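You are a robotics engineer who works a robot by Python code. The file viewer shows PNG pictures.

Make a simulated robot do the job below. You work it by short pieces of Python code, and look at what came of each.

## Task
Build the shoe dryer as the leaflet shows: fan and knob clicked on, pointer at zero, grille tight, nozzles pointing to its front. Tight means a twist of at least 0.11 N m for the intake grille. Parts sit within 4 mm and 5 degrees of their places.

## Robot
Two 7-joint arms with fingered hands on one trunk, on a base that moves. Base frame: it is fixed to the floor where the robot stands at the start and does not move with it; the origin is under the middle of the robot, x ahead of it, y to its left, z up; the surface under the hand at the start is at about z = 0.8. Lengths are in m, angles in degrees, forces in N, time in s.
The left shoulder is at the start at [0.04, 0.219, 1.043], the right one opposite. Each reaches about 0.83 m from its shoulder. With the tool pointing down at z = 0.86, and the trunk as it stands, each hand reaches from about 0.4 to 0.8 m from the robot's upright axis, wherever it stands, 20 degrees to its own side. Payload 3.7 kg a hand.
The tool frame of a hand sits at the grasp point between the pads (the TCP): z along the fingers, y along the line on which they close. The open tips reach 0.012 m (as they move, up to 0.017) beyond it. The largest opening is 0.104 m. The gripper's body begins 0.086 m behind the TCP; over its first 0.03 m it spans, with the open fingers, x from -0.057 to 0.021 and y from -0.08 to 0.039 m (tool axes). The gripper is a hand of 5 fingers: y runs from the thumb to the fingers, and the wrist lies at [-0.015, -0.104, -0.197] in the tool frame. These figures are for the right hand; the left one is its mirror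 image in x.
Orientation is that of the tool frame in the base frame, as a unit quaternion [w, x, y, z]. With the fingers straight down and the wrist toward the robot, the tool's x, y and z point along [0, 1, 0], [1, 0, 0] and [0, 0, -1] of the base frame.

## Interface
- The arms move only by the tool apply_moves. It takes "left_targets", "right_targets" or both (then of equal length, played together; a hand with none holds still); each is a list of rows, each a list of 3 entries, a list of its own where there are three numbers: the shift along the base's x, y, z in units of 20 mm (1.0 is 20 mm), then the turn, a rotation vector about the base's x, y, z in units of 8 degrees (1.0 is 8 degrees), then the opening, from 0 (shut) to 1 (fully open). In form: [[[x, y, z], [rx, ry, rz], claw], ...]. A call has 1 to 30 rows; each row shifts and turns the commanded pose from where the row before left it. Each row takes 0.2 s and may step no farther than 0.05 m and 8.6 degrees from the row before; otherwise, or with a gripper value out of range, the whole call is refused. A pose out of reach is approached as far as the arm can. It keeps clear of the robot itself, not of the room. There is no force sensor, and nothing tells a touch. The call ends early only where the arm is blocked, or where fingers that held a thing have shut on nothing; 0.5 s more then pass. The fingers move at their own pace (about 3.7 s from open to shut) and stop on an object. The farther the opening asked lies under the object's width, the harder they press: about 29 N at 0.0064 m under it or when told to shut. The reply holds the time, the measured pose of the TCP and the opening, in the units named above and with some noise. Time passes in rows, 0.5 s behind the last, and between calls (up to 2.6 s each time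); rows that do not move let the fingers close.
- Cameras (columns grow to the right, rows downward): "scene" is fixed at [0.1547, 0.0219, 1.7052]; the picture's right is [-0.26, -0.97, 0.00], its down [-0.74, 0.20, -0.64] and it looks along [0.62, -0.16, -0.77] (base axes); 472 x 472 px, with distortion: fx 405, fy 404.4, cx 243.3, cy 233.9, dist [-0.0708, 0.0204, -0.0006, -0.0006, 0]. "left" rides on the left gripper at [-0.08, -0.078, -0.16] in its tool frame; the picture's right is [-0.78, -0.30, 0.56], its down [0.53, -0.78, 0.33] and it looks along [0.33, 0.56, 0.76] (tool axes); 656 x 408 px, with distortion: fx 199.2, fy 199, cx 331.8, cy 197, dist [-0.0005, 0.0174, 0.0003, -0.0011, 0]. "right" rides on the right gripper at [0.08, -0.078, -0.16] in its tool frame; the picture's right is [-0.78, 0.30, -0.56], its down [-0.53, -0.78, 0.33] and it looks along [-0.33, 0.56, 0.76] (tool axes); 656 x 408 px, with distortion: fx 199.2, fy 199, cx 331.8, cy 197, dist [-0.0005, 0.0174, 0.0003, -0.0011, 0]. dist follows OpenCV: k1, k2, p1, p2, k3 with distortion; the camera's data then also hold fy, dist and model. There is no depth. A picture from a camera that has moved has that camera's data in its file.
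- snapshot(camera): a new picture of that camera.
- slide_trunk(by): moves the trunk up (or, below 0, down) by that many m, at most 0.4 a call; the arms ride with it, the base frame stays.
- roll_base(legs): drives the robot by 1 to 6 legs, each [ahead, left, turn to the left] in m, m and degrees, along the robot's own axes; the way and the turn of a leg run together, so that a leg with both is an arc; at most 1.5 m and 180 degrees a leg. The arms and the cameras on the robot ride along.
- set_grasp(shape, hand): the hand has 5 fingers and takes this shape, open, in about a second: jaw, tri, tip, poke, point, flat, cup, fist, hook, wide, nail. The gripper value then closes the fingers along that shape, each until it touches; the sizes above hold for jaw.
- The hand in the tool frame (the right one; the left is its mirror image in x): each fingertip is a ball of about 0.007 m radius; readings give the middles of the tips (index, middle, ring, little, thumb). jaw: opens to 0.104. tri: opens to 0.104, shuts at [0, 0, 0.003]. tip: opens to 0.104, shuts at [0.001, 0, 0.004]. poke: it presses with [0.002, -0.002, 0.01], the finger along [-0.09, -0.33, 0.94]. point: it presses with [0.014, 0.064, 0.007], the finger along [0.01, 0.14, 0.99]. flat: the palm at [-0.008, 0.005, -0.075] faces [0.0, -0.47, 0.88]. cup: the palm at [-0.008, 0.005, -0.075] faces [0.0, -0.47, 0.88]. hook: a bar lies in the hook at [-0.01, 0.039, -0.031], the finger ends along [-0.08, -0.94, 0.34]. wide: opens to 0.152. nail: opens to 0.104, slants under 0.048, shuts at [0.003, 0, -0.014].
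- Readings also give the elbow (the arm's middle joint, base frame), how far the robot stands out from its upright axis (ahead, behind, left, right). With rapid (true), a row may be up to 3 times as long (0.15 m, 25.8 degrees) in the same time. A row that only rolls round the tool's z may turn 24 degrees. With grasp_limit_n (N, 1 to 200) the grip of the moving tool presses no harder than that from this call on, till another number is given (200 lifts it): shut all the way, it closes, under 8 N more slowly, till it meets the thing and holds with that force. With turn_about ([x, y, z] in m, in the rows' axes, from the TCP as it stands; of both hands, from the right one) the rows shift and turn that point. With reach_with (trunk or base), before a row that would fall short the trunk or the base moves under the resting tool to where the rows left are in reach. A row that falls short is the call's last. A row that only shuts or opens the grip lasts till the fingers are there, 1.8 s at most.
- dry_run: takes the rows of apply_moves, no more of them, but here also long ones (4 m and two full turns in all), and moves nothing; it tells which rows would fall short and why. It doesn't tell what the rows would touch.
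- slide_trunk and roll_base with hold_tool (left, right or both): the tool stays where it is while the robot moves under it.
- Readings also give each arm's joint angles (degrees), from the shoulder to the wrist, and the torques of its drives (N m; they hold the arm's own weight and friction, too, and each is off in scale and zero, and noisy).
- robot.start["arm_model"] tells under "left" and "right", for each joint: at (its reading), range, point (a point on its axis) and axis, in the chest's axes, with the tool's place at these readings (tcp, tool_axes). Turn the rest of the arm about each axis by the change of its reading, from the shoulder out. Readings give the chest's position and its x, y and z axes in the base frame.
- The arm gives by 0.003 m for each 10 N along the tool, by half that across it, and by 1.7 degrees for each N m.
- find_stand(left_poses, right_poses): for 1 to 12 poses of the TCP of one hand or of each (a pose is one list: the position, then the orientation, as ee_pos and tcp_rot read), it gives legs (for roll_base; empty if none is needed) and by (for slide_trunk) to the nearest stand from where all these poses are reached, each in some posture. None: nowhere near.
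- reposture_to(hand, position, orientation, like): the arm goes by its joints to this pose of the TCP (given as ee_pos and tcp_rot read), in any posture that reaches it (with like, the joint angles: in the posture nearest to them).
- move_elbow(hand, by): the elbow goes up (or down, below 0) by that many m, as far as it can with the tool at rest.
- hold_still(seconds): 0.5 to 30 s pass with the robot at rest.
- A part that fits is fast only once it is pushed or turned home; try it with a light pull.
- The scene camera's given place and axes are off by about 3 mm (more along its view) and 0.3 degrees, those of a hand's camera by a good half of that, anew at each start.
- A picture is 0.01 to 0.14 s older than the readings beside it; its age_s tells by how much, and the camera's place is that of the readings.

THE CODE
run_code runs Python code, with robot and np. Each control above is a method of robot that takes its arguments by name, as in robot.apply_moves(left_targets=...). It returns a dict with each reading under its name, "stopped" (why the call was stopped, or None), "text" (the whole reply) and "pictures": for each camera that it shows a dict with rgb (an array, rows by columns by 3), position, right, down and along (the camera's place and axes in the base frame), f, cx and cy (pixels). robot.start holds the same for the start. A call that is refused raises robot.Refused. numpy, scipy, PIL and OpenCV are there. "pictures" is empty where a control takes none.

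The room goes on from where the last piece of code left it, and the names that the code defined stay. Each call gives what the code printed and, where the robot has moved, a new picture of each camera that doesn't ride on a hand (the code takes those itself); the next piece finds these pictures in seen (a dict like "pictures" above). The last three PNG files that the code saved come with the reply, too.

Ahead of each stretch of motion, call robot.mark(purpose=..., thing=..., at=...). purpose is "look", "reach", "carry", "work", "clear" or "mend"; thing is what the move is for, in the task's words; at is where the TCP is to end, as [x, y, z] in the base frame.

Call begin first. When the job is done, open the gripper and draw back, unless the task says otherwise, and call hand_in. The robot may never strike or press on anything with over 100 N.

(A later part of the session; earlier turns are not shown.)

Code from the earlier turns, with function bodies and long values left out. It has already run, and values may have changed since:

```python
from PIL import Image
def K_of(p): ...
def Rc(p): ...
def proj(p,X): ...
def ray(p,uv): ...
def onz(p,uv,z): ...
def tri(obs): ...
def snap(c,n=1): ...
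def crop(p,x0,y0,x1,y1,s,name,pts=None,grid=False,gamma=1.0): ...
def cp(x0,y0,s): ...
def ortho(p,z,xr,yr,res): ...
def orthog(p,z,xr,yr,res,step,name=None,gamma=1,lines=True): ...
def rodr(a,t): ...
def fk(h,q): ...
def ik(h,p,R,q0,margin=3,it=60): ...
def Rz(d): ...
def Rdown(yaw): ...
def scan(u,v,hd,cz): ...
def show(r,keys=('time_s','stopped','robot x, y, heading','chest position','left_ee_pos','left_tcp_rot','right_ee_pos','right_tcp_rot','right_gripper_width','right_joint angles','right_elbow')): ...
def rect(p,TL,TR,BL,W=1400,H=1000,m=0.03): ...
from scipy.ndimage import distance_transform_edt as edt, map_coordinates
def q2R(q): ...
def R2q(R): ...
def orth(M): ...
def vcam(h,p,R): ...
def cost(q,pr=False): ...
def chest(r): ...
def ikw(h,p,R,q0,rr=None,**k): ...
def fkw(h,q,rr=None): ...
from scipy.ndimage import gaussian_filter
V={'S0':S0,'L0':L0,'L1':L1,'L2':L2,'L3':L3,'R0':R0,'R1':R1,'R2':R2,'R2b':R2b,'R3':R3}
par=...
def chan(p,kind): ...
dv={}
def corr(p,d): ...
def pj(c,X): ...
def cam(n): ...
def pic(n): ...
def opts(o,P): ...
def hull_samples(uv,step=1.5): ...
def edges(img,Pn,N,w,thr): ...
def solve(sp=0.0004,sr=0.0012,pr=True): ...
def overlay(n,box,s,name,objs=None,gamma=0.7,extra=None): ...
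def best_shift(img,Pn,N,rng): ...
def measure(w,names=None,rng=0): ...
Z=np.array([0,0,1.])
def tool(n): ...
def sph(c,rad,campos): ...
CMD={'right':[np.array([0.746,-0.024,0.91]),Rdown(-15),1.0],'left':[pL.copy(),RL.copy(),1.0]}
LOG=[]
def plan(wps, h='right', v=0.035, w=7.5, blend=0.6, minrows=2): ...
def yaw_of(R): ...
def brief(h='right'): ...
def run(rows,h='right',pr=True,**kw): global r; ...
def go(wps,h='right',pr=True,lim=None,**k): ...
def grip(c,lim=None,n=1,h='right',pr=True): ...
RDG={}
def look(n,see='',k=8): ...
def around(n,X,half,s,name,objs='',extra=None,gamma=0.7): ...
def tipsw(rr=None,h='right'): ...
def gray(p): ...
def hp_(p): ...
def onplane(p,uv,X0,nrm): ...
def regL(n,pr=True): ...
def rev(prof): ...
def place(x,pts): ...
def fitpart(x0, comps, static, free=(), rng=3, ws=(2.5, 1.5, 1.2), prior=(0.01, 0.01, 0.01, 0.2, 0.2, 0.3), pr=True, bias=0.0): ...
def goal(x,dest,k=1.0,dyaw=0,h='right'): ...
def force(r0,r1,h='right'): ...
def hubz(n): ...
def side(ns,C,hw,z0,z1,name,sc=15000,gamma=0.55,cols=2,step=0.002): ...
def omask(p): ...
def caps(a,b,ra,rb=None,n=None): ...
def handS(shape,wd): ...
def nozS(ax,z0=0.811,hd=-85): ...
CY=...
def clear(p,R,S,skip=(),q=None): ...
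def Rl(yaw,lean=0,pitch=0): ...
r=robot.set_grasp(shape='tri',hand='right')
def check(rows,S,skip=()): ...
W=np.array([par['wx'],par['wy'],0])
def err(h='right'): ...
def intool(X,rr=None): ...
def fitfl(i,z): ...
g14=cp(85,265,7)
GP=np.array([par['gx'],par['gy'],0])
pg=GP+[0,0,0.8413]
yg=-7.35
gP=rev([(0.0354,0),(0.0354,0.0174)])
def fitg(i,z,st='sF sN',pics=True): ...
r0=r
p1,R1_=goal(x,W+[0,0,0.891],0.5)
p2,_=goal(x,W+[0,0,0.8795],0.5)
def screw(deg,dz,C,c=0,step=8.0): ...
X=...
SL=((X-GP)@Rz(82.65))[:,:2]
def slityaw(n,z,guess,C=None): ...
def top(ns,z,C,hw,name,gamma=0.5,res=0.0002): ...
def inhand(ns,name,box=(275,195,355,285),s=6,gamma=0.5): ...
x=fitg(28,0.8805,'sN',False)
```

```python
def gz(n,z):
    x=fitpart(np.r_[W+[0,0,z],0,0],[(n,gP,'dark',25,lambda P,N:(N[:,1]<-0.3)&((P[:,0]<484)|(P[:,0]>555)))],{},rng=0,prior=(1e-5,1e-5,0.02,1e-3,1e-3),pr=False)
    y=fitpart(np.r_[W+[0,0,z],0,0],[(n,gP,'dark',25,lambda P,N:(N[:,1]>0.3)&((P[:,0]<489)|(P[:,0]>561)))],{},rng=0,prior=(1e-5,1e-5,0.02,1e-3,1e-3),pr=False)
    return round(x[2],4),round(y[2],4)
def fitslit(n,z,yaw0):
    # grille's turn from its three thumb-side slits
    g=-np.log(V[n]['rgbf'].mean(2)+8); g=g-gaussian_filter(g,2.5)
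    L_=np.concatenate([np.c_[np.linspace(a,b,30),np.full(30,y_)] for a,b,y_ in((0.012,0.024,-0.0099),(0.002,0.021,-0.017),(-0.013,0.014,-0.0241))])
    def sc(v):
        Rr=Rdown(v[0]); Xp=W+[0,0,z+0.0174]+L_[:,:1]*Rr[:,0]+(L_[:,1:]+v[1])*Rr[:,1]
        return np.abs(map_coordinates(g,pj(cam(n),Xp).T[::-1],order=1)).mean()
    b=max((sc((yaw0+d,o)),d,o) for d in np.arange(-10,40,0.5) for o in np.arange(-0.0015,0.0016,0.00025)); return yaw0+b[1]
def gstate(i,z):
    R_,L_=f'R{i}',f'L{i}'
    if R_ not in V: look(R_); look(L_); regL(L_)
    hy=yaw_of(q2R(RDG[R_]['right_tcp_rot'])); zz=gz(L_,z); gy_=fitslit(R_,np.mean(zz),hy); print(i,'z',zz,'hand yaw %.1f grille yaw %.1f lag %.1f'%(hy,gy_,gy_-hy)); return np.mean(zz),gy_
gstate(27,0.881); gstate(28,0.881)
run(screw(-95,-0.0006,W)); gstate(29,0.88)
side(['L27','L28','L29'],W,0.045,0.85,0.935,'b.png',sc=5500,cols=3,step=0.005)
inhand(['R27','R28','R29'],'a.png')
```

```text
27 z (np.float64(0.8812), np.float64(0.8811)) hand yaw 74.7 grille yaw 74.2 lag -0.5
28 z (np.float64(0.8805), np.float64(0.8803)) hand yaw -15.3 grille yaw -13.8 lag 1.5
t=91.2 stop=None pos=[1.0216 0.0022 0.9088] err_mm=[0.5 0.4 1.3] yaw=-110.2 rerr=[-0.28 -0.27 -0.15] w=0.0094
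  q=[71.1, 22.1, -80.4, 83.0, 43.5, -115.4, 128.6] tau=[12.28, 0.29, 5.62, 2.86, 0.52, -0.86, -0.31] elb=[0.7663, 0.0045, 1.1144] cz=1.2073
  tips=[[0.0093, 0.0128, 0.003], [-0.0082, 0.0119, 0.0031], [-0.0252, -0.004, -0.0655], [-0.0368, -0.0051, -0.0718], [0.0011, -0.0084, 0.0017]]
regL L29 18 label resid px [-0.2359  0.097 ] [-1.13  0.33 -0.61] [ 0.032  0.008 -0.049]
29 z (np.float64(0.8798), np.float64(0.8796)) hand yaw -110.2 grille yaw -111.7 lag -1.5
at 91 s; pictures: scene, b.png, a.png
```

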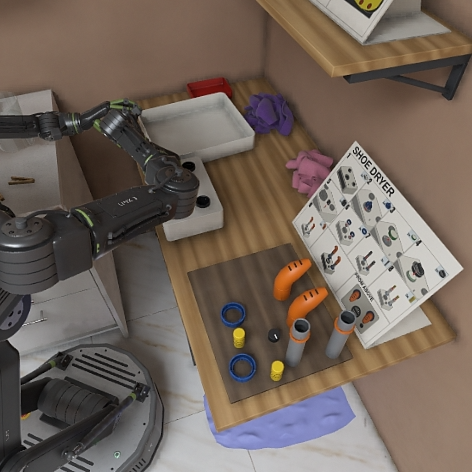

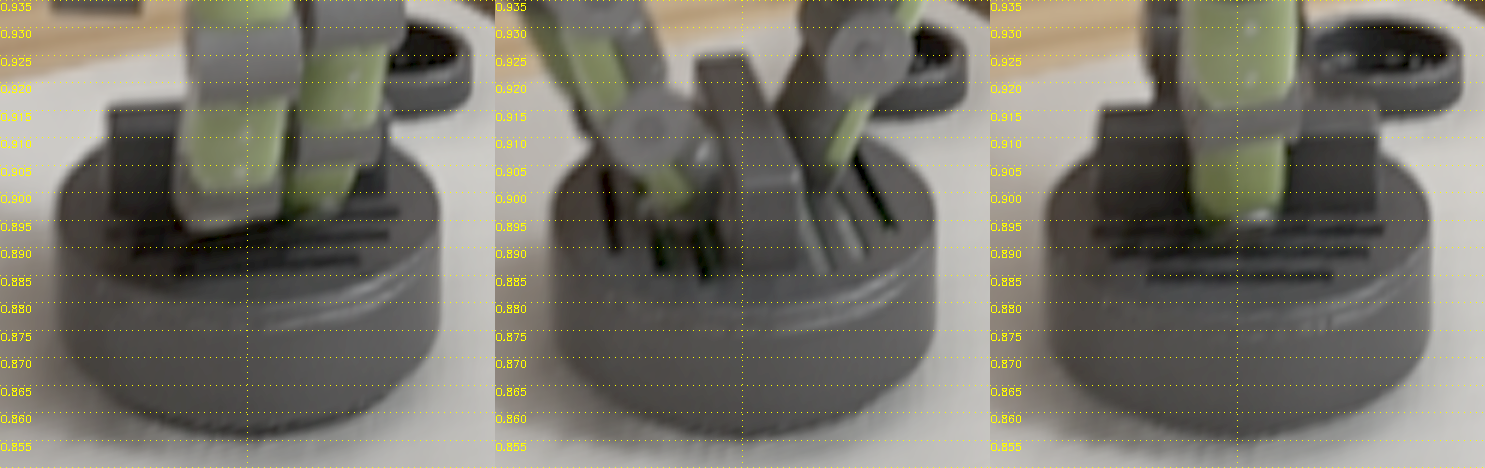

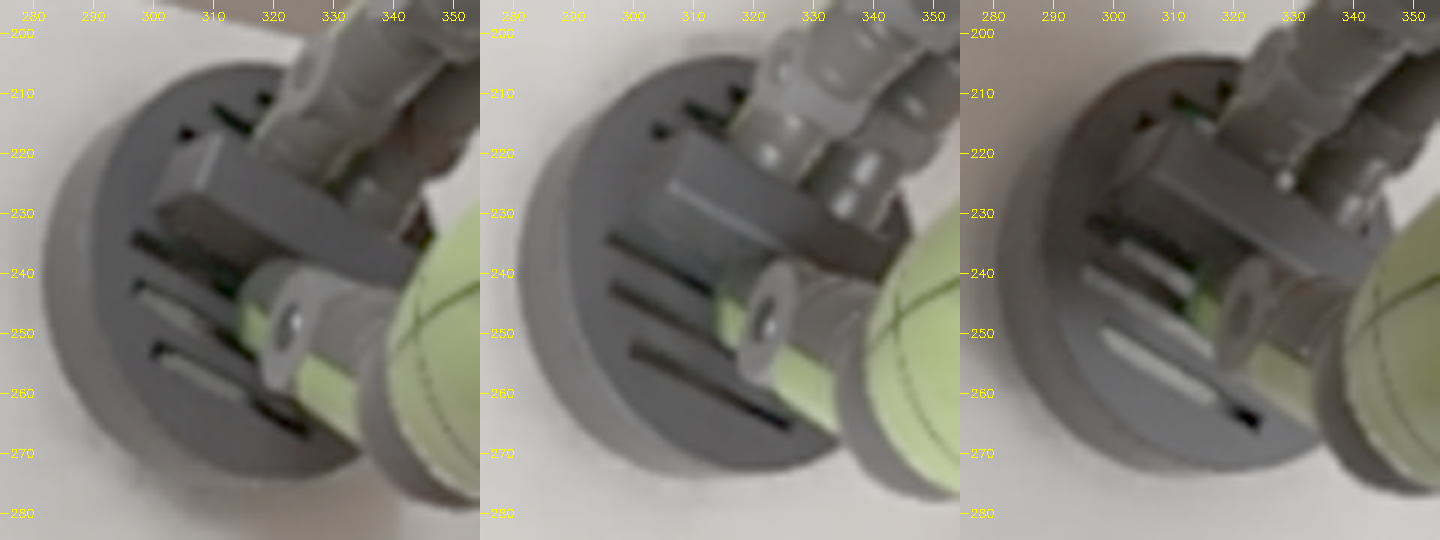

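```python
def regrip(zg,yaw_to):
    y0=yaw_of(CMD['right'][1]); zt=zg+0.0298
    run([[[0,0,0.05],[0,0,0],0.24],[[0,0,0],[0,0,0],0.24]],pr=False)
    rows=plan([(W+[0,0,zt+0.021],y0,0.24,0.012)],blend=0.4)
    d=yaw_to-y0; n=int(np.ceil(d/19))+1; f=np.r_[0.5,np.ones(n-2),0.5]; f/=f.sum(); rows+=[[[0,0,0],[0,0,d*a/8],0.24] for a in f]
    off=-Rdown(yaw_to)[:,1]*0.001
    rows+=[[((off+[0,0,-0.021])*a/0.02).tolist(),[0,0,0],0.24] for a in(0.15,0.35,0.35,0.15)]
    ok=run(rows)
    if ok and np.abs(err()).max()<0.002: grip(0); return True
    return False
if regrip(0.8797,69):
    run(screw(-170,-0.0025,W)); gstate(30,0.8783)
    side(['L28','L29','L30'],W,0.045,0.85,0.935,'b.png',sc=5500,cols=3,step=0.005)
    inhand(['R28','R29','R30'],'a.png')
```

```text
t=96.3 stop=None pos=[ 1.0198 -0.001   0.9097] err_mm=[-0.3 -0.3  0.2] yaw=68.8 rerr=[ 0.02  0.11 -0.2 ] w=0.0247
  q=[77.1, 35.9, -85.1, 62.2, 119.1, -76.3, -83.9] tau=[16.35, 1.1, 7.64, 2.0, 0.82, 0.06, -0.14] elb=[0.7104, -0.0419, 1.1496] cz=1.2063
  tips=[[0.0096, 0.0201, 0.0037], [-0.0088, 0.0196, 0.0043], [-0.0255, -0.0067, -0.0561], [-0.0371, -0.008, -0.0609], [0.0, -0.0202, 0.003]]
t=97.8 stop=None pos=[1.0191 0.0012 0.9099] err_mm=[-1.   1.9  0.4] yaw=68.8 rerr=[ 0.13  0.09 -0.2 ] w=0.006
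  q=[77.1, 35.9, -85.0, 62.2, 119.2, -76.3, -83.8] tau=[16.4, 1.64, 7.08, 0.83, -0.04, 0.05, -0.22] elb=[0.7098, -0.0413, 1.1485] cz=1.2064
  tips=[[0.0098, 0.0104, 0.004], [-0.0104, 0.0095, 0.0039], [-0.0248, -0.0065, -0.0604], [-0.0356, -0.0085, -0.0662], [-0.0008, -0.0111, 0.003]]
t=102.9 stop=None pos=[1.0235 0.0006 0.9086] err_mm=[ 2.8 -0.6  1.6] yaw=-101.1 rerr=[-0.59 -0.17 -0.14] w=0.0064
  q=[75.2, 25.5, -87.4, 87.9, 46.5, -108.6, 125.5] tau=[11.83, -0.03, 5.43, 3.19, 1.78, -1.15, -0.42] elb=[0.7563, -0.0094, 1.1335] cz=1.2074
  tips=[[0.0085, 0.0102, 0.0041], [-0.0068, 0.0113, 0.0041], [-0.0256, -0.0062, -0.0647], [-0.0366, -0.0044, -0.0703], [0.0016, -0.0109, 0.002]]
regL L30 21 label resid px [-0.6129  0.0307] [-0.91  0.39 -0.38] [ 0.009 -0.003 -0.072]
30 z (np.float64(0.8787), np.float64(0.8779)) hand yaw -101.1 grille yaw -98.6 lag 2.5
at 103 s; pictures: scene, b.png, a.png
```

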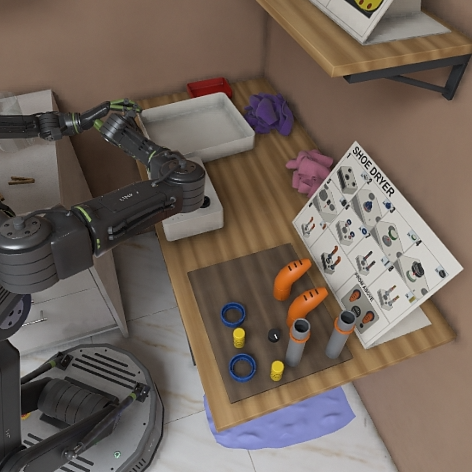

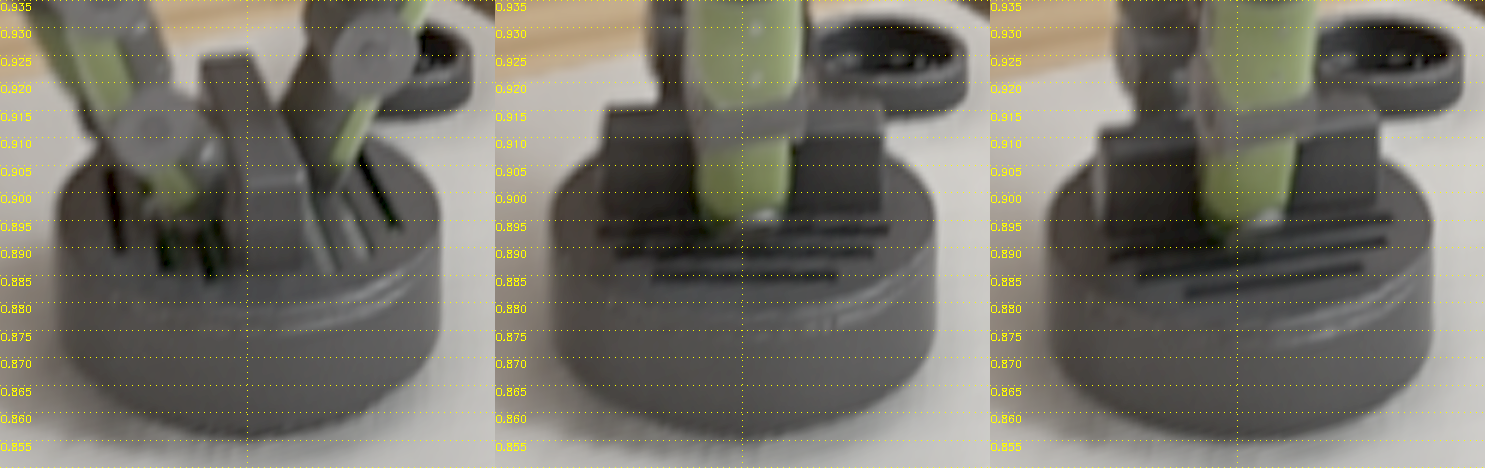

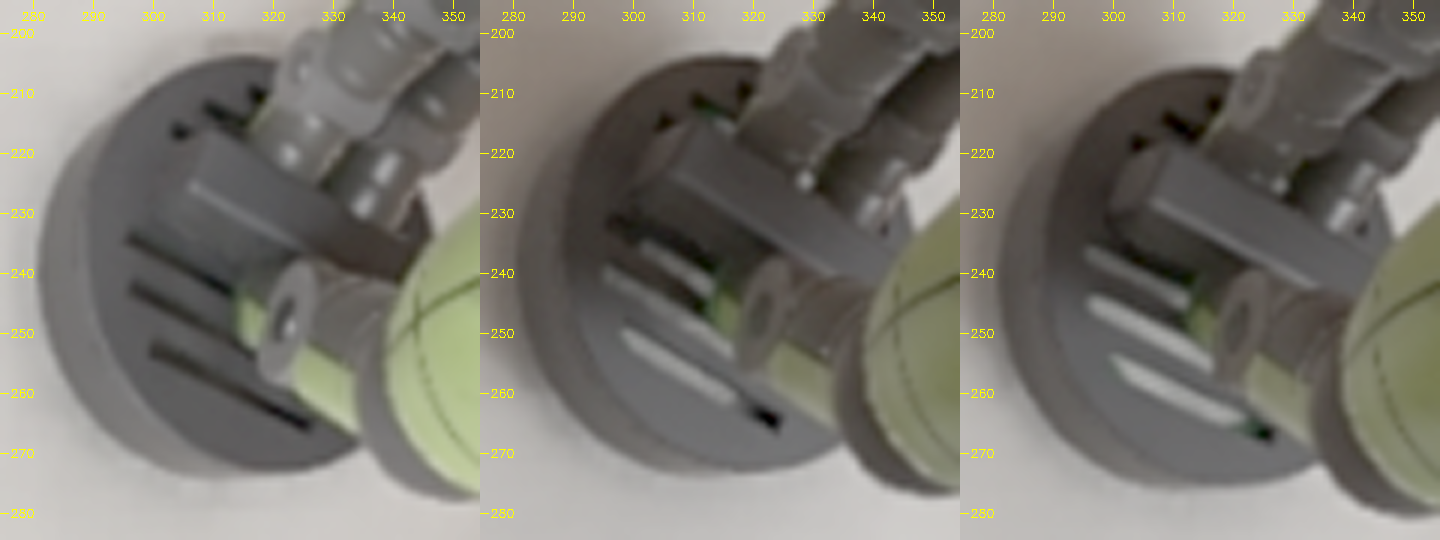

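```python
if regrip(0.8783,80):
    z0,g0=gstate(31,0.8783)
    run(screw(-80,-0.0015,W)); z,gy_=gstate(32,0.8777); ns=[31,32]
    if gy_-yaw_of(CMD['right'][1])<6:
        run(screw(-60,-0.0005,W)); z,gy_=gstate(33,0.8772); ns.append(33)
    side([f'L{i}' for i in ns],W,0.045,0.85,0.935,'b.png',sc=5500,cols=3,step=0.005)
    inhand([f'R{i}' for i in ns],'a.png')
```

```text
t=107.8 stop=None pos=[ 1.0193 -0.0013  0.9095] err_mm=[-1.  -0.6  1.4] yaw=79.7 rerr=[ 0.13  0.22 -0.33] w=0.0252
  q=[77.7, 31.1, -85.3, 54.5, 119.5, -84.5, -95.0] tau=[16.99, 0.7, 7.28, 1.81, 0.88, -0.05, -0.15] elb=[0.7302, -0.0259, 1.1478] cz=1.2061
  tips=[[0.009, 0.0198, 0.0043], [-0.0088, 0.0188, 0.004], [-0.0252, -0.007, -0.0546], [-0.0371, -0.0087, -0.0625], [-0.0005, -0.0208, 0.0033]]
t=109.5 stop=None pos=[ 1.0192 -0.0012  0.909 ] err_mm=[-1.1 -0.5  0.9] yaw=79.7 rerr=[ 0.13  0.22 -0.33] w=0.0078
  q=[77.7, 31.0, -85.2, 54.4, 119.5, -84.5, -95.1] tau=[17.91, 1.07, 7.18, 1.23, 0.79, -0.02, -0.2] elb=[0.7302, -0.0259, 1.1478] cz=1.2061
  tips=[[0.0085, 0.0103, 0.0034], [-0.0097, 0.0112, 0.004], [-0.0252, -0.0074, -0.0603], [-0.0364, -0.0073, -0.0658], [0.0008, -0.0098, 0.0015]]
regL L31 28 label resid px [-0.2868 -0.1817] [-0.82  0.41 -0.22] [ 0.033  0.01  -0.049]
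31 z (np.float64(0.8783), np.float64(0.8783)) hand yaw 79.7 grille yaw 81.2 lag 1.5
t=112.2 stop=None pos=[1.021  0.0012 0.9085] err_mm=[1.5 1.  1.9] yaw=-0.2 rerr=[ 0.16 -0.32 -0.16] w=0.0073
  q=[83.0, 50.9, -99.3, 99.0, 69.2, -40.4, 22.8] tau=[13.92, 1.79, 7.63, 0.56, -0.58, -0.12, -0.23] elb=[0.634, -0.0655, 1.1773] cz=1.2066
  tips=[[0.0085, 0.0103, 0.0034], [-0.0097, 0.0112, 0.004], [-0.0251, -0.0056, -0.065], [-0.0362, -0.005, -0.0706], [0.0008, -0.0098, 0.0015]]
regL L32 27 label resid px [-0.3914  0.1871] [-1.44  0.32 -0.58] [ 0.059 -0.02  -0.067]
32 z (np.float64(0.8776), np.float64(0.8776)) hand yaw -0.2 grille yaw 2.3 lag 2.5
t=114.5 stop=None pos=[1.0212 0.0012 0.9076] err_mm=[1.2 0.1 1.5] yaw=-59.9 rerr=[-0.04 -0.72  0.13] w=0.0063
  q=[77.7, 39.0, -93.0, 103.6, 40.2, -83.7, 96.3] tau=[12.99, 1.05, 6.27, 2.55, 0.33, -1.23, -0.3] elb=[0.6933, -0.0459, 1.151] cz=1.2086
  tips=[[0.0077, 0.0108, 0.0039], [-0.0097, 0.0112, 0.004], [-0.0252, -0.004, -0.0646], [-0.0362, -0.005, -0.0706], [0.001, -0.0106, 0.0022]]
regL L33 27 label resid px [-0.8969  0.0169] [-0.75  0.48 -0.15] [-0.016 -0.025 -0.08 ]
33 z (np.float64(0.8778), np.float64(0.8766)) hand yaw -59.9 grille yaw -59.9 lag 0.0
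at 114 s; pictures: scene, b.png, a.png
```

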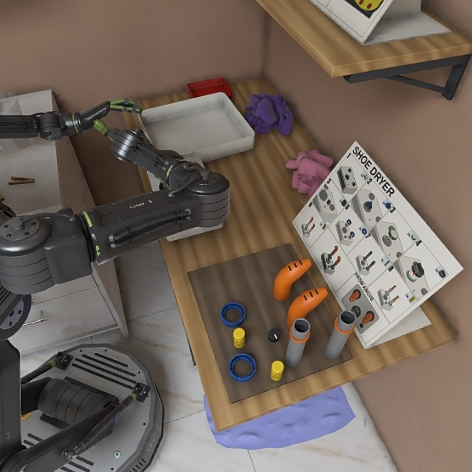

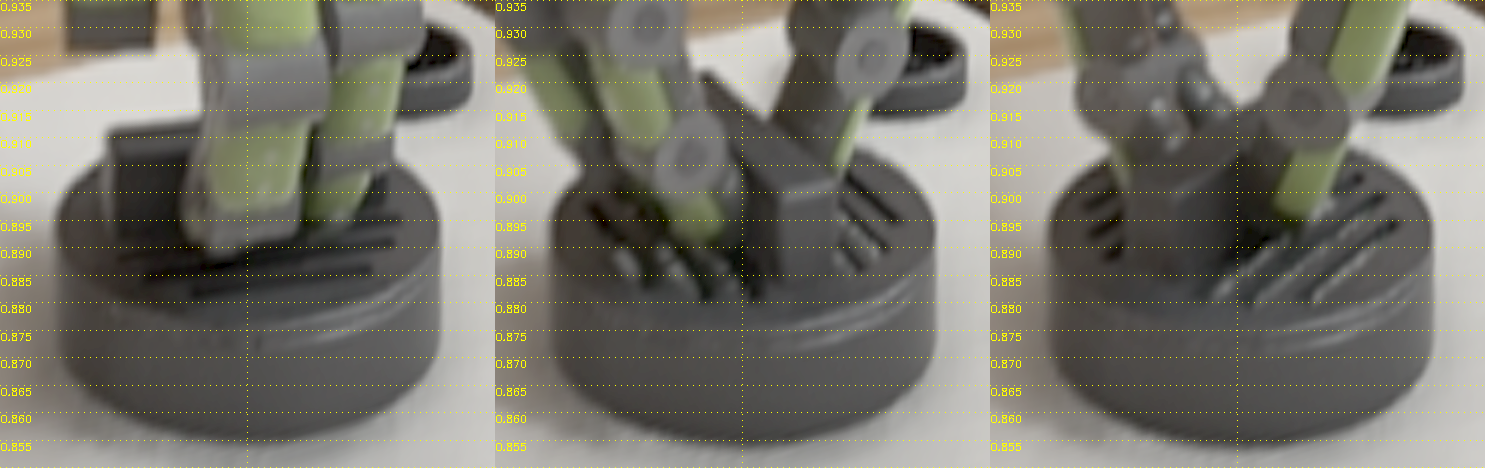

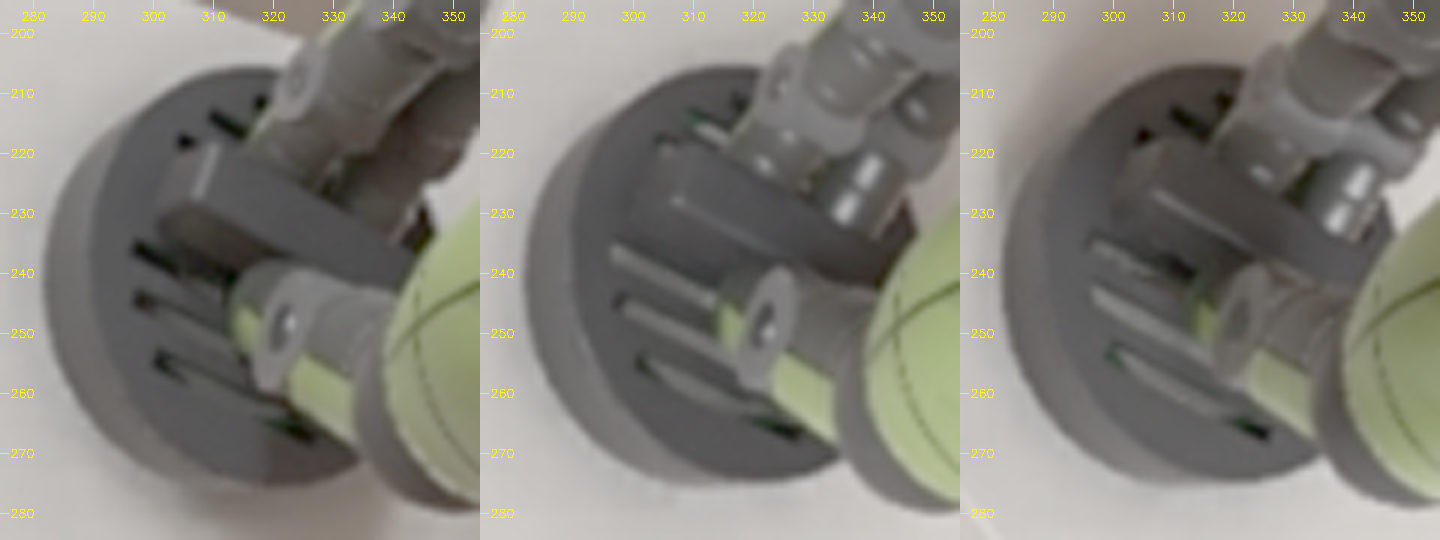

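```python
run(screw(-46,-0.0003,W)); z,gy_=gstate(34,0.8769); ns=[32,33,34]
side([f'L{i}' for i in ns],W,0.045,0.85,0.935,'b.png',sc=5500,cols=3,step=0.005)
inhand([f'R{i}' for i in ns],'a.png')
overlay('L34',(380,150,656,408),4,'c.png','sF sN')
```

```text
t=116.3 stop=None pos=[ 1.0243 -0.0012  0.9081] err_mm=[ 3.5 -2.4  2.3] yaw=-106.0 rerr=[-0.39 -0.29  0.02] w=0.0062
  q=[77.9, 24.1, -90.9, 85.4, 51.3, -108.3, 130.8] tau=[13.07, -0.2, 5.82, 3.38, 2.15, -2.11, -0.37] elb=[0.7645, -0.0085, 1.1448] cz=1.2076
  tips=[[0.0089, 0.0091, 0.0035], [-0.0091, 0.0125, 0.0032], [-0.0252, -0.004, -0.0646], [-0.0362, -0.005, -0.0706], [-0.002, -0.0109, 0.0037]]
regL L34 16 label resid px [-1.0452  0.1839] [-1.09  0.33  0.09] [-0.038 -0.018 -0.086]
34 z (np.float64(0.8779), np.float64(0.8765)) hand yaw -106.0 grille yaw -95.0 lag 11.0
at 116 s; pictures: scene, b.png, a.png, c.png
```

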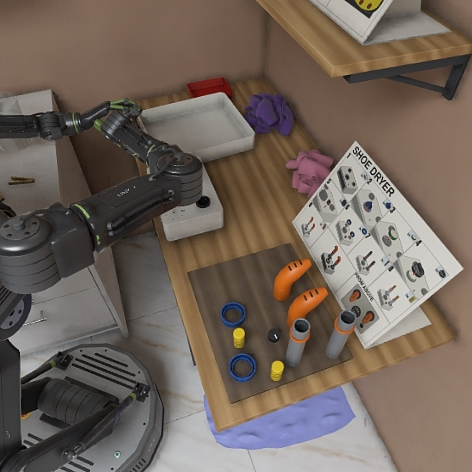

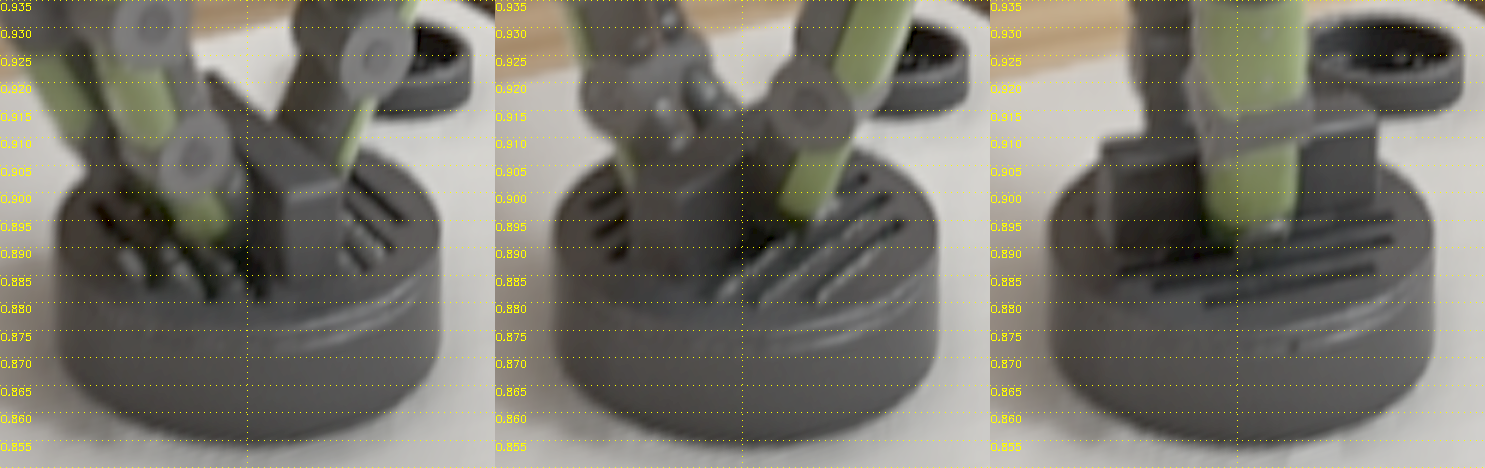

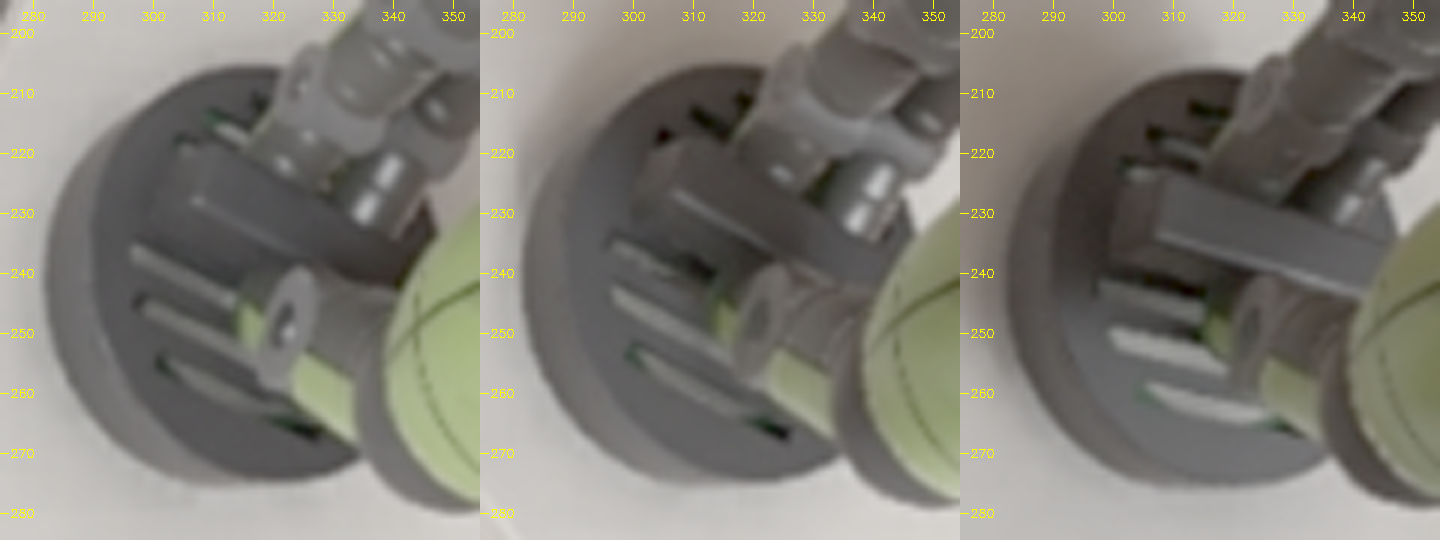

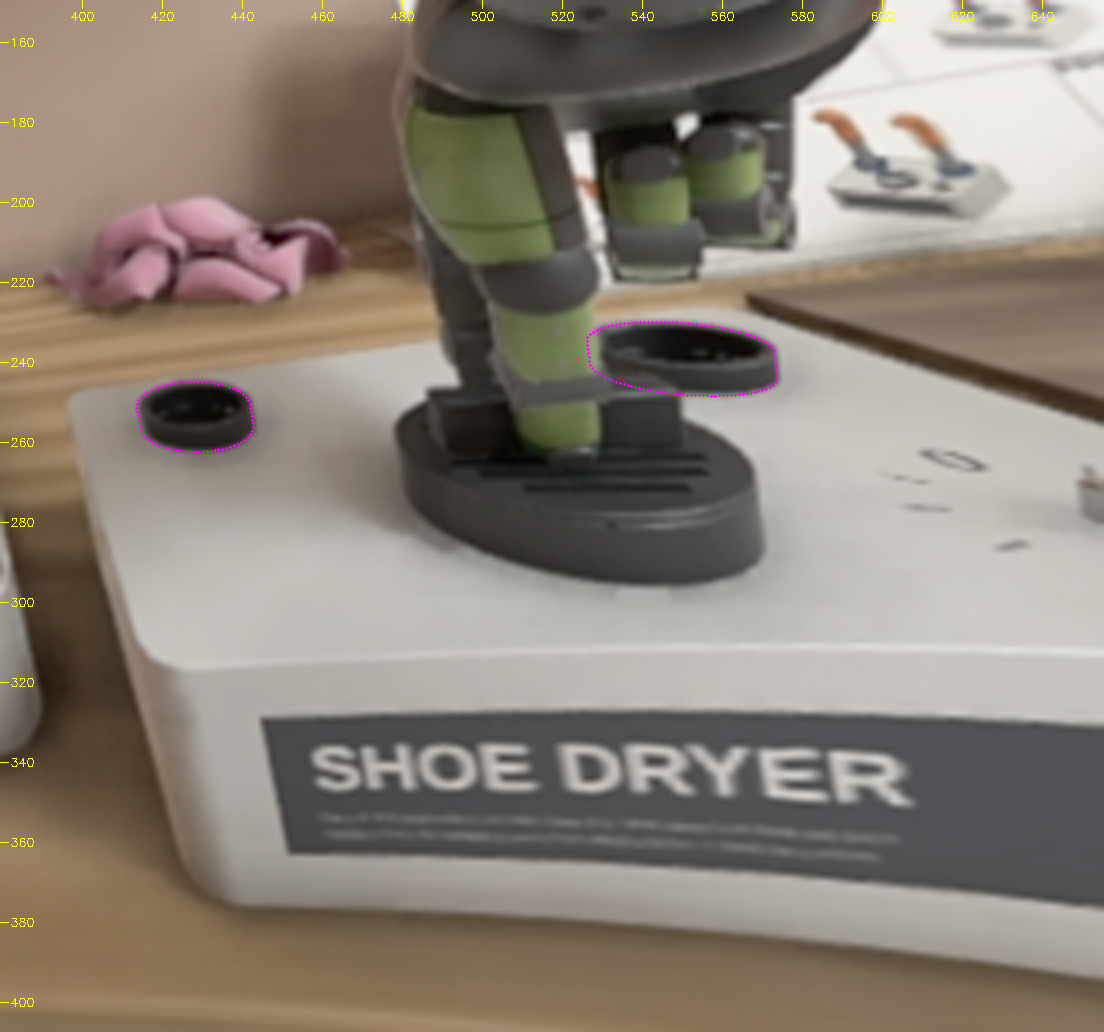

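```python
def wristdata(rr):
    p,R,pts,ax=fk('right',rr['right_joint angles']); return p,R,pts[5],ax[4:],np.array(rr['right_joint torques'][4:])
free=[l for l,c in LOG if np.abs(np.array(l['right_ee_pos'])-c[0]).max()<0.0025 and (l['time_s']<83.5 or l['right_gripper_width']>0.02) and not 77.5<l['time_s']<78.5]
A=[];b=[]
for l in free:
    p,R,wc,ax,t=wristdata(l)
    for i in range(3): A.append(np.r_[np.cross(Z,ax[i])@R,np.eye(3)[i]]); b.append(t[i])
A=np.array(A);b=np.array(b); gw=np.linalg.lstsq(A,b,rcond=None)[0]; print(gw,(A@gw-b).reshape(-1,3).std(0),len(free))
def twist(l):
    p,R,wc,ax,t=wristdata(l); te=t-np.array([np.cross(Z,a)@R@gw[:3] for a in ax])-gw[3:]
    M=np.linalg.solve(ax,te); d=p-[0,0,0.003]-wc; d/=np.linalg.norm(d); return M@d/d[2],M,np.linalg.solve(ax.T,d/d[2])
for l,c in LOG:
    if l['time_s']>80: t_,M,co=twist(l); print(l['time_s'],round(yaw_of(c[1])),l['right_gripper_width'],'Mz %.3f'%t_,M.round(2),co.round(2))
print(r['text'])
```

```text
[-0.075   0.7698  1.2844  0.0377 -0.0324 -0.1139] [0.1458 0.1495 0.0424] 23
83.2 75 0.0086 Mz 0.113 [0.25 0.26 0.18] [ 0.09 -0.18 -1.1 ]
84.7 75 0.0091 Mz 0.048 [0.04 0.41 0.23] [ 0.09 -0.18 -1.11]
87.9 -15 0.0087 Mz -0.004 [-0.35  1.25  0.13] [ 0.15  0.14 -1.17]
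91.2 -110 0.0094 Mz -0.040 [ 0.41  0.91 -0.41] [-0.19  0.1  -1.2 ]
92.1 -110 0.0243 Mz 0.136 [0.28 0.05 0.17] [-0.19  0.1  -1.2 ]
96.3 69 0.0247 Mz -0.007 [0.03 0.07 0.02] [ 0.1  -0.18 -1.13]
97.8 69 0.006 Mz 0.002 [-0.78 -0.24  0.03] [ 0.1  -0.18 -1.14]
102.9 -101 0.0064 Mz -0.173 [ 0.78  2.13 -0.92] [-0.18  0.11 -1.18]
103.8 -101 0.0253 Mz 0.071 [0.22 0.04 0.11] [-0.18  0.11 -1.17]
107.8 80 0.0252 Mz -0.003 [ 0.07  0.04 -0.01] [ 0.06 -0.19 -1.12]
109.5 80 0.0078 Mz 0.041 [ 0.01 -0.04  0.02] [ 0.06 -0.19 -1.12]
112.2 0 0.0073 Mz -0.098 [-0.82  0.1  -0.39] [ 0.22  0.14 -1.29]
114.5 -60 0.0063 Mz -0.135 [-0.51  1.32 -0.6 ] [-0.1   0.18 -1.11]
116.3 -106 0.0062 Mz -0.387 [ 0.23  2.67 -1.6 ] [-0.19  0.09 -1.18]
time_s: 116.3
left_ee_pos: [1.1993, 0.0846, 0.984]
left_tcp_rot: [0.44, 0.878, 0.086, -0.171]
left_gripper_width: 0.1037
left_shape: jaw
left_fingertips: [[-0.0056, 0.0575, 0.0028], [0.0111, 0.0593, 0.0041], [0.028, 0.0607, 0.0003], [0.0433, 0.0569, -0.0197], [-0.001, -0.0591, 0.003]]
left_joint angles: [71.6, 29.5, -95.8, 68.8, 44.6, 23.8, 54.8]
left_joint torques: [17.47, 4.81, 6.19, 1.07, 0.18, 1.05, -0.41]
left_elbow: [1.14, 0.5694, 1.116]
right_ee_pos: [1.0243, -0.0012, 0.9081]
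right_tcp_rot: [0.003, 0.99, -0.139, 0.003]
right_gripper_width: 0.0062
right_shape: tri
right_fingertips: [[0.0089, 0.0091, 0.0035], [-0.0091, 0.0125, 0.0032], [-0.0252, -0.004, -0.0646], [-0.0362, -0.005, -0.0706], [-0.002, -0.0109, 0.0037]]
right_joint angles: [77.9, 24.1, -90.9, 85.4, 51.3, -108.3, 130.8]
right_joint torques: [13.07, -0.2, 5.82, 3.38, 2.15, -2.11, -0.37]
right_elbow: [0.7645, -0.0085, 1.1448]
right joints allow a turn about the tool's z of: [60.0, -260.0]
trunk travel left (down, up): [-0.445, 0.027]
robot x, y, heading: [0.6786, 0.4504, -34.5]
stands out: [0.709, 0.308, 0.428, 0.395]
chest position: [0.6849, 0.4466, 1.2076]
chest axes: [[0.8244, -0.5659, -0.0056], [0.5659, 0.8245, -0.0002], [0.0048, -0.003, 1.0]]
at 116 s; pictures: none, as the robot has not moved
```

```python
rows=screw(-9,0.0,W,step=3)
for row in rows: row[0]=(np.array(row[0])+np.array([0.002,-0.0014,0.0007])/0.02/len(rows)).tolist()
run(rows,grasp_limit_n=200); print(twist(r)[:2]); z,gy_=gstate(35,0.877); ns=[33,34,35]
side([f'L{i}' for i in ns],W,0.045,0.85,0.935,'b.png',sc=5500,cols=3,step=0.005)
inhand([f'R{i}' for i in ns],'a.png')
```

```text
t=117.7 stop=None pos=[ 1.024  -0.0015  0.9075] err_mm=[ 1.1 -1.2  1. ] yaw=-114.6 rerr=[-0.37 -0.62  0.4 ] w=0.0075
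  q=[81.9, 21.5, -96.5, 80.4, 59.3, -107.4, 138.8] tau=[15.22, 0.68, 6.93, 2.22, 1.31, -2.03, -0.3] elb=[0.7799, -0.0021, 1.1616] cz=1.2073
  tips=[[0.0016, 0.0078, 0.0033], [-0.0104, 0.0112, 0.0049], [-0.0252, -0.004, -0.0646], [-0.0362, -0.005, -0.0706], [-0.0034, -0.0111, 0.0019]]
(np.float64(-0.26548845598245935), array([-0.1894,  1.8701, -1.2395]))
regL L35 24 label resid px [-1.0376  0.4274] [-1.61  0.02  0.56] [-0.031  0.05  -0.044]
35 z (np.float64(0.8782), np.float64(0.8766)) hand yaw -114.6 grille yaw -102.1 lag 12.5
at 118 s; pictures: scene, b.png, a.png
```

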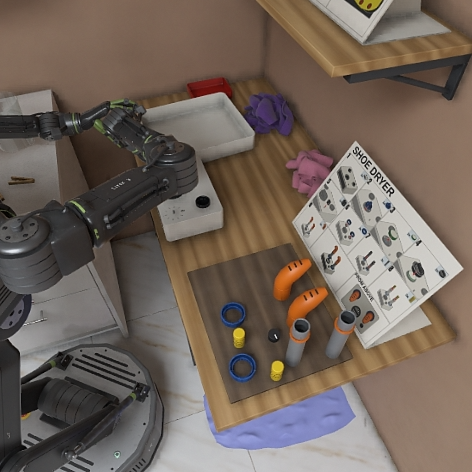

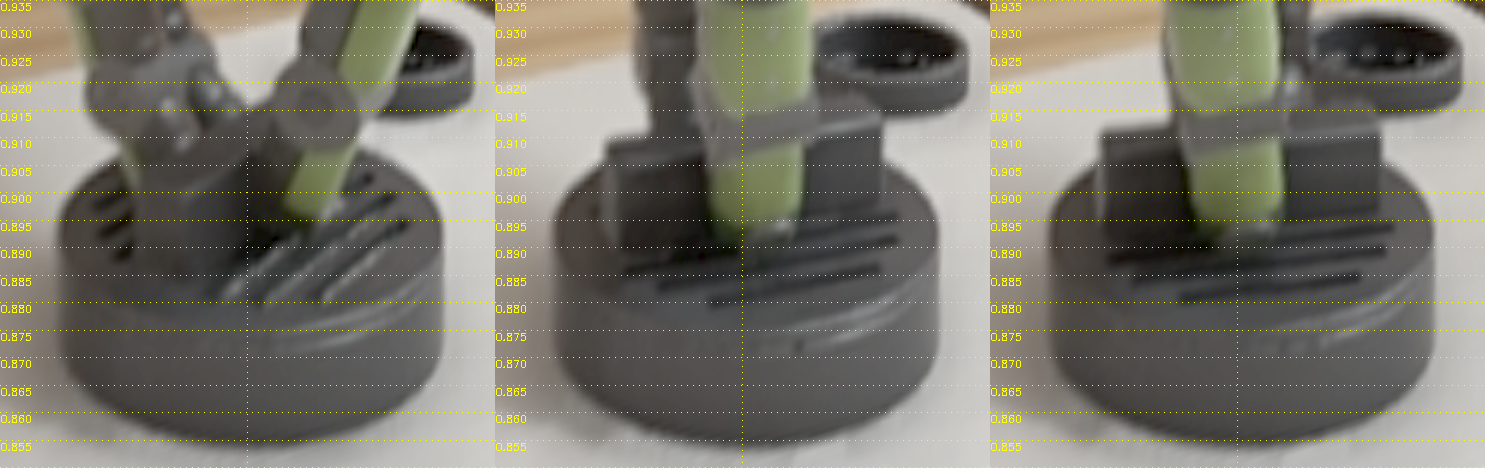

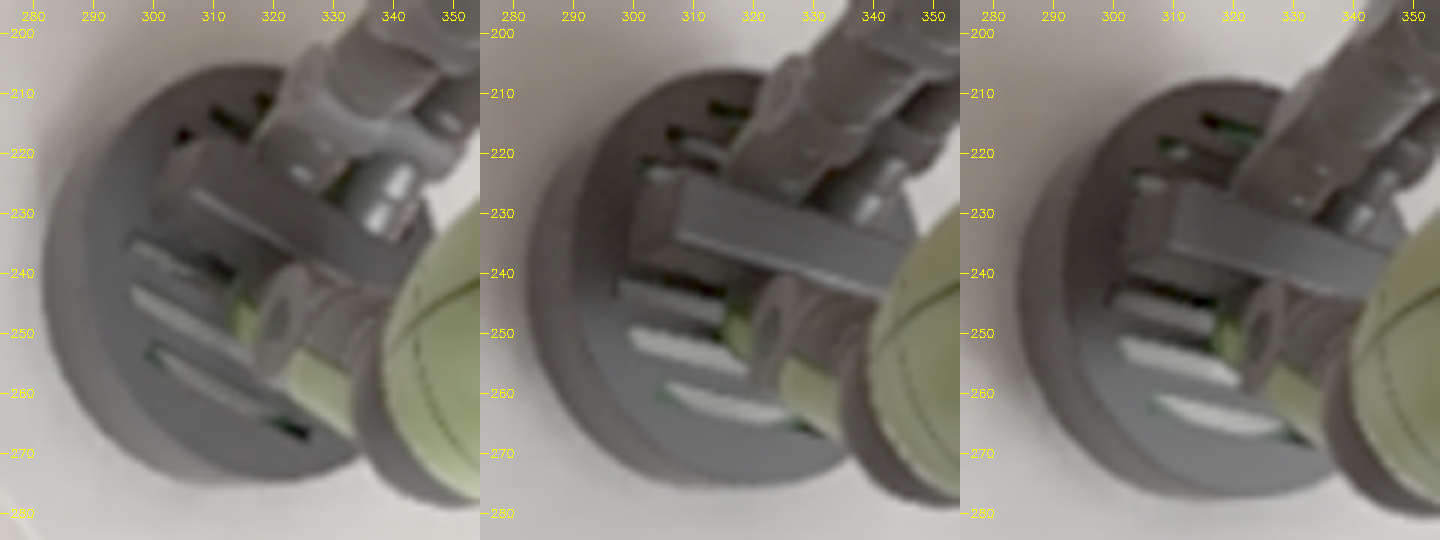

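```python
y0=yaw_of(CMD['right'][1])
run([[[0,0,0.05],[0,0,0.5],0.82],[[0,0,0],[0,0,0],0.82]],pr=False)
y0+=4
go([(W+[0,0,0.915],y0+20,0.82,0.003),(W+[0,0,0.912],-12,0.82)],w=8)
look('R36'); look('L36'); regL('L36')
sP=rev([(par['sR'],0),(par['sR'],par['sh'])])
def basepos(i,which='g sN sF'):
    out={}
    for k,P_,c in(('g',gP,[par['wx'],par['wy'],0.877]),('sN',sP,[par['nx'],par['ny'],par['zb']]),('sF',sP,[par['fx'],par['fy'],par['zb']])):
        if k in which.split():
            x=fitpart(np.r_[c,0,0],[(f'R{i}',P_,'dark',25),(f'L{i}',P_,'dark',25)],{},rng=2,prior=(.01,.01,.01,1e-3,1e-3),pr=False); print(k,((x[:3]-c)*1000).round(2)); out[k]=x
    return out
o=basepos(36); print(twist(r)[0])
top(['R36'],0.8944,W,0.045,'a.png',res=0.000125)
```

```text
t=122.1 stop=None pos=[ 1.0182 -0.001   0.9129] err_mm=[-2.3 -1.2  0.9] yaw=-12.3 rerr=[-0.09 -0.07 -0.25] w=0.0859
  q=[91.0, 49.1, -109.3, 102.8, 58.0, -42.8, 48.1] tau=[14.5, 0.14, 8.63, 0.53, -0.42, 0.56, -0.18] elb=[0.6463, -0.0662, 1.2048] cz=1.2077
  tips=[[0.0084, 0.0496, 0.0044], [-0.0093, 0.0489, 0.0034], [-0.0245, -0.0062, -0.0559], [-0.0369, -0.0081, -0.0622], [-0.0005, -0.0513, 0.0026]]
regL L36 34 label resid px [-1.9649 -0.8593] [-0.31  0.17 -0.32] [ 0.019 -0.015 -0.024]
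g [-0.14 -0.46  0.63]
sN [-0.95 -2.28 -1.02]
sF [-0.8   0.14 -0.43]
0.04714815343838407
at 122 s; pictures: scene, a.png
```

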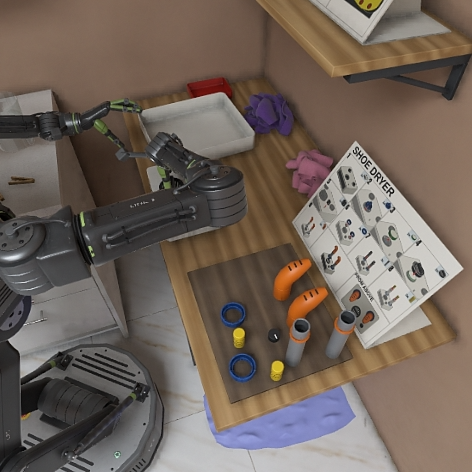

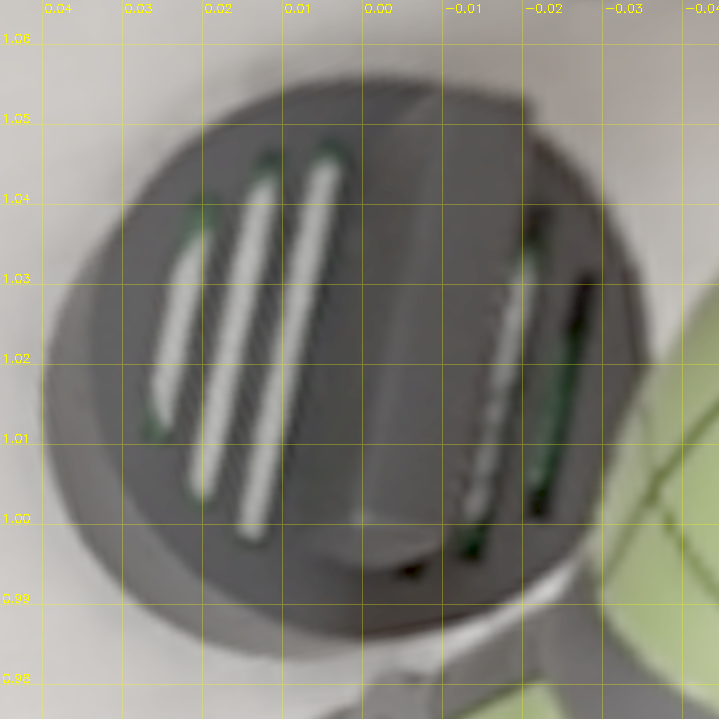

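```python
def slitdir(n,guess):
    g=V[n]['rgbf'].mean(2); a,b=np.meshgrid(np.linspace(-0.013,0.013,40),np.linspace(0.0075,0.028,80)); best=[]
    for d in np.arange(-40,40,0.25):
        Xp=W+[0,0,0.8944]+np.c_[a.ravel(),b.ravel(),0*a.ravel()]@Rz(guess+d).T
        best.append((map_coordinates(g,pj(cam(n),Xp).T[::-1],order=1).reshape(a.shape).mean(1).var(),d))
    return guess+max(best)[1]
def baseyaw(n):
    c=[fitpart(np.r_[par[a],par[b],par['zb'],0,0],[(n,sP,'dark',25)],{},rng=6,prior=(.02,.02,1e-5,1e-3,1e-3),pr=False)[:2] for a,b in(('nx','ny'),)]
    g=fitpart(np.r_[W[:2],0.8772,0,0],[(n,gP,'dark',25)],{},rng=3,prior=(.02,.02,1e-5,1e-3,1e-3),pr=False)[:2]
    return np.degrees(np.arctan2(*(g-c[0])[::-1])-np.arctan2(par['wy']-par['ny'],par['wx']-par['nx']))
def tstate(i,guess):
    if f'R{i}' not in V: look(f'R{i}'); look(f'L{i}'); regL(f'L{i}')
    s=slitdir(f'R{i}',guess); b=baseyaw(f'R{i}'); m=twist(RDG[f'R{i}'])[0]; print(i,'slit %.1f base %.1f Mz %.3f'%(s,b,m)); return s,b,m
tstate(36,-12)
go([(W+[0.0005,0.0003,0.8915],-12,0.80,0.008)])
if np.abs(err()).max()<0.0025:
    grip(0,lim=12); tstate(37,-12)
    run(screw(-14,-0.0005,W,step=4)); tstate(38,-20)
    top(['R37','R38'],0.8944,W,0.045,'a.png',res=0.00015)
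```

```text
36 slit -11.8 base 0.1 Mz 0.047
t=123.3 stop=None pos=[1.0197 0.0002 0.8919] err_mm=[-1.3 -0.3  0.4] yaw=-12.2 rerr=[ 0.    0.   -0.18] w=0.0836
  q=[88.1, 48.1, -109.3, 101.2, 55.3, -41.1, 49.2] tau=[13.83, -0.36, 8.78, 0.79, -0.61, 0.44, -0.14] elb=[0.6485, -0.0616, 1.1924] cz=1.2077
  tips=[[0.0083, 0.0491, 0.0041], [-0.0091, 0.0486, 0.004], [-0.0245, -0.0062, -0.0559], [-0.0369, -0.0081, -0.0622], [-0.0002, -0.0503, 0.0027]]
t=124.8 stop=None pos=[1.0198 0.0002 0.8918] err_mm=[-1.2 -0.3  0.3] yaw=-12.2 rerr=[ 0.    0.   -0.18] w=0.0639
  q=[88.1, 48.1, -109.3, 101.2, 55.3, -41.1, 49.2] tau=[14.36, -0.26, 8.85, 0.66, -0.43, 0.47, -0.18] elb=[0.6485, -0.0616, 1.1924] cz=1.2077
  tips=[[0.009, 0.0389, 0.0045], [-0.0094, 0.0382, 0.0033], [-0.0256, -0.0064, -0.0598], [-0.0357, -0.0076, -0.0659], [0.0005, -0.0401, 0.0025]]
regL L37 40 label resid px [-1.9556 -0.8346] [-0.32  0.38 -0.27] [ 0.018 -0.015 -0.033]
37 slit -11.8 base 0.1 Mz 0.031
t=126.2 stop=None pos=[1.0209 0.0028 0.8911] err_mm=[-0.1  2.4  0.1] yaw=-25.3 rerr=[ 0.18 -0.29  0.68] w=0.0634
  q=[86.4, 46.6, -107.3, 104.0, 46.1, -51.1, 68.3] tau=[14.87, 2.49, 8.38, -0.43, -0.95, -0.9, 0.04] elb=[0.653, -0.0629, 1.1867] cz=1.206
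  tips=[[0.0098, 0.0379, 0.0046], [-0.0073, 0.0397, 0.0045], [-0.0242, -0.0041, -0.0656], [-0.0372, -0.0057, -0.0705], [-0.0034, -0.0389, 0.0035]]
regL L38 32 label resid px [-1.8024 -0.5327] [-1.53  0.71 -0.53] [ 0.014 -0.018 -0.087]
38 slit -15.2 base 0.2 Mz -0.444
at 126 s; pictures: scene, a.png
```

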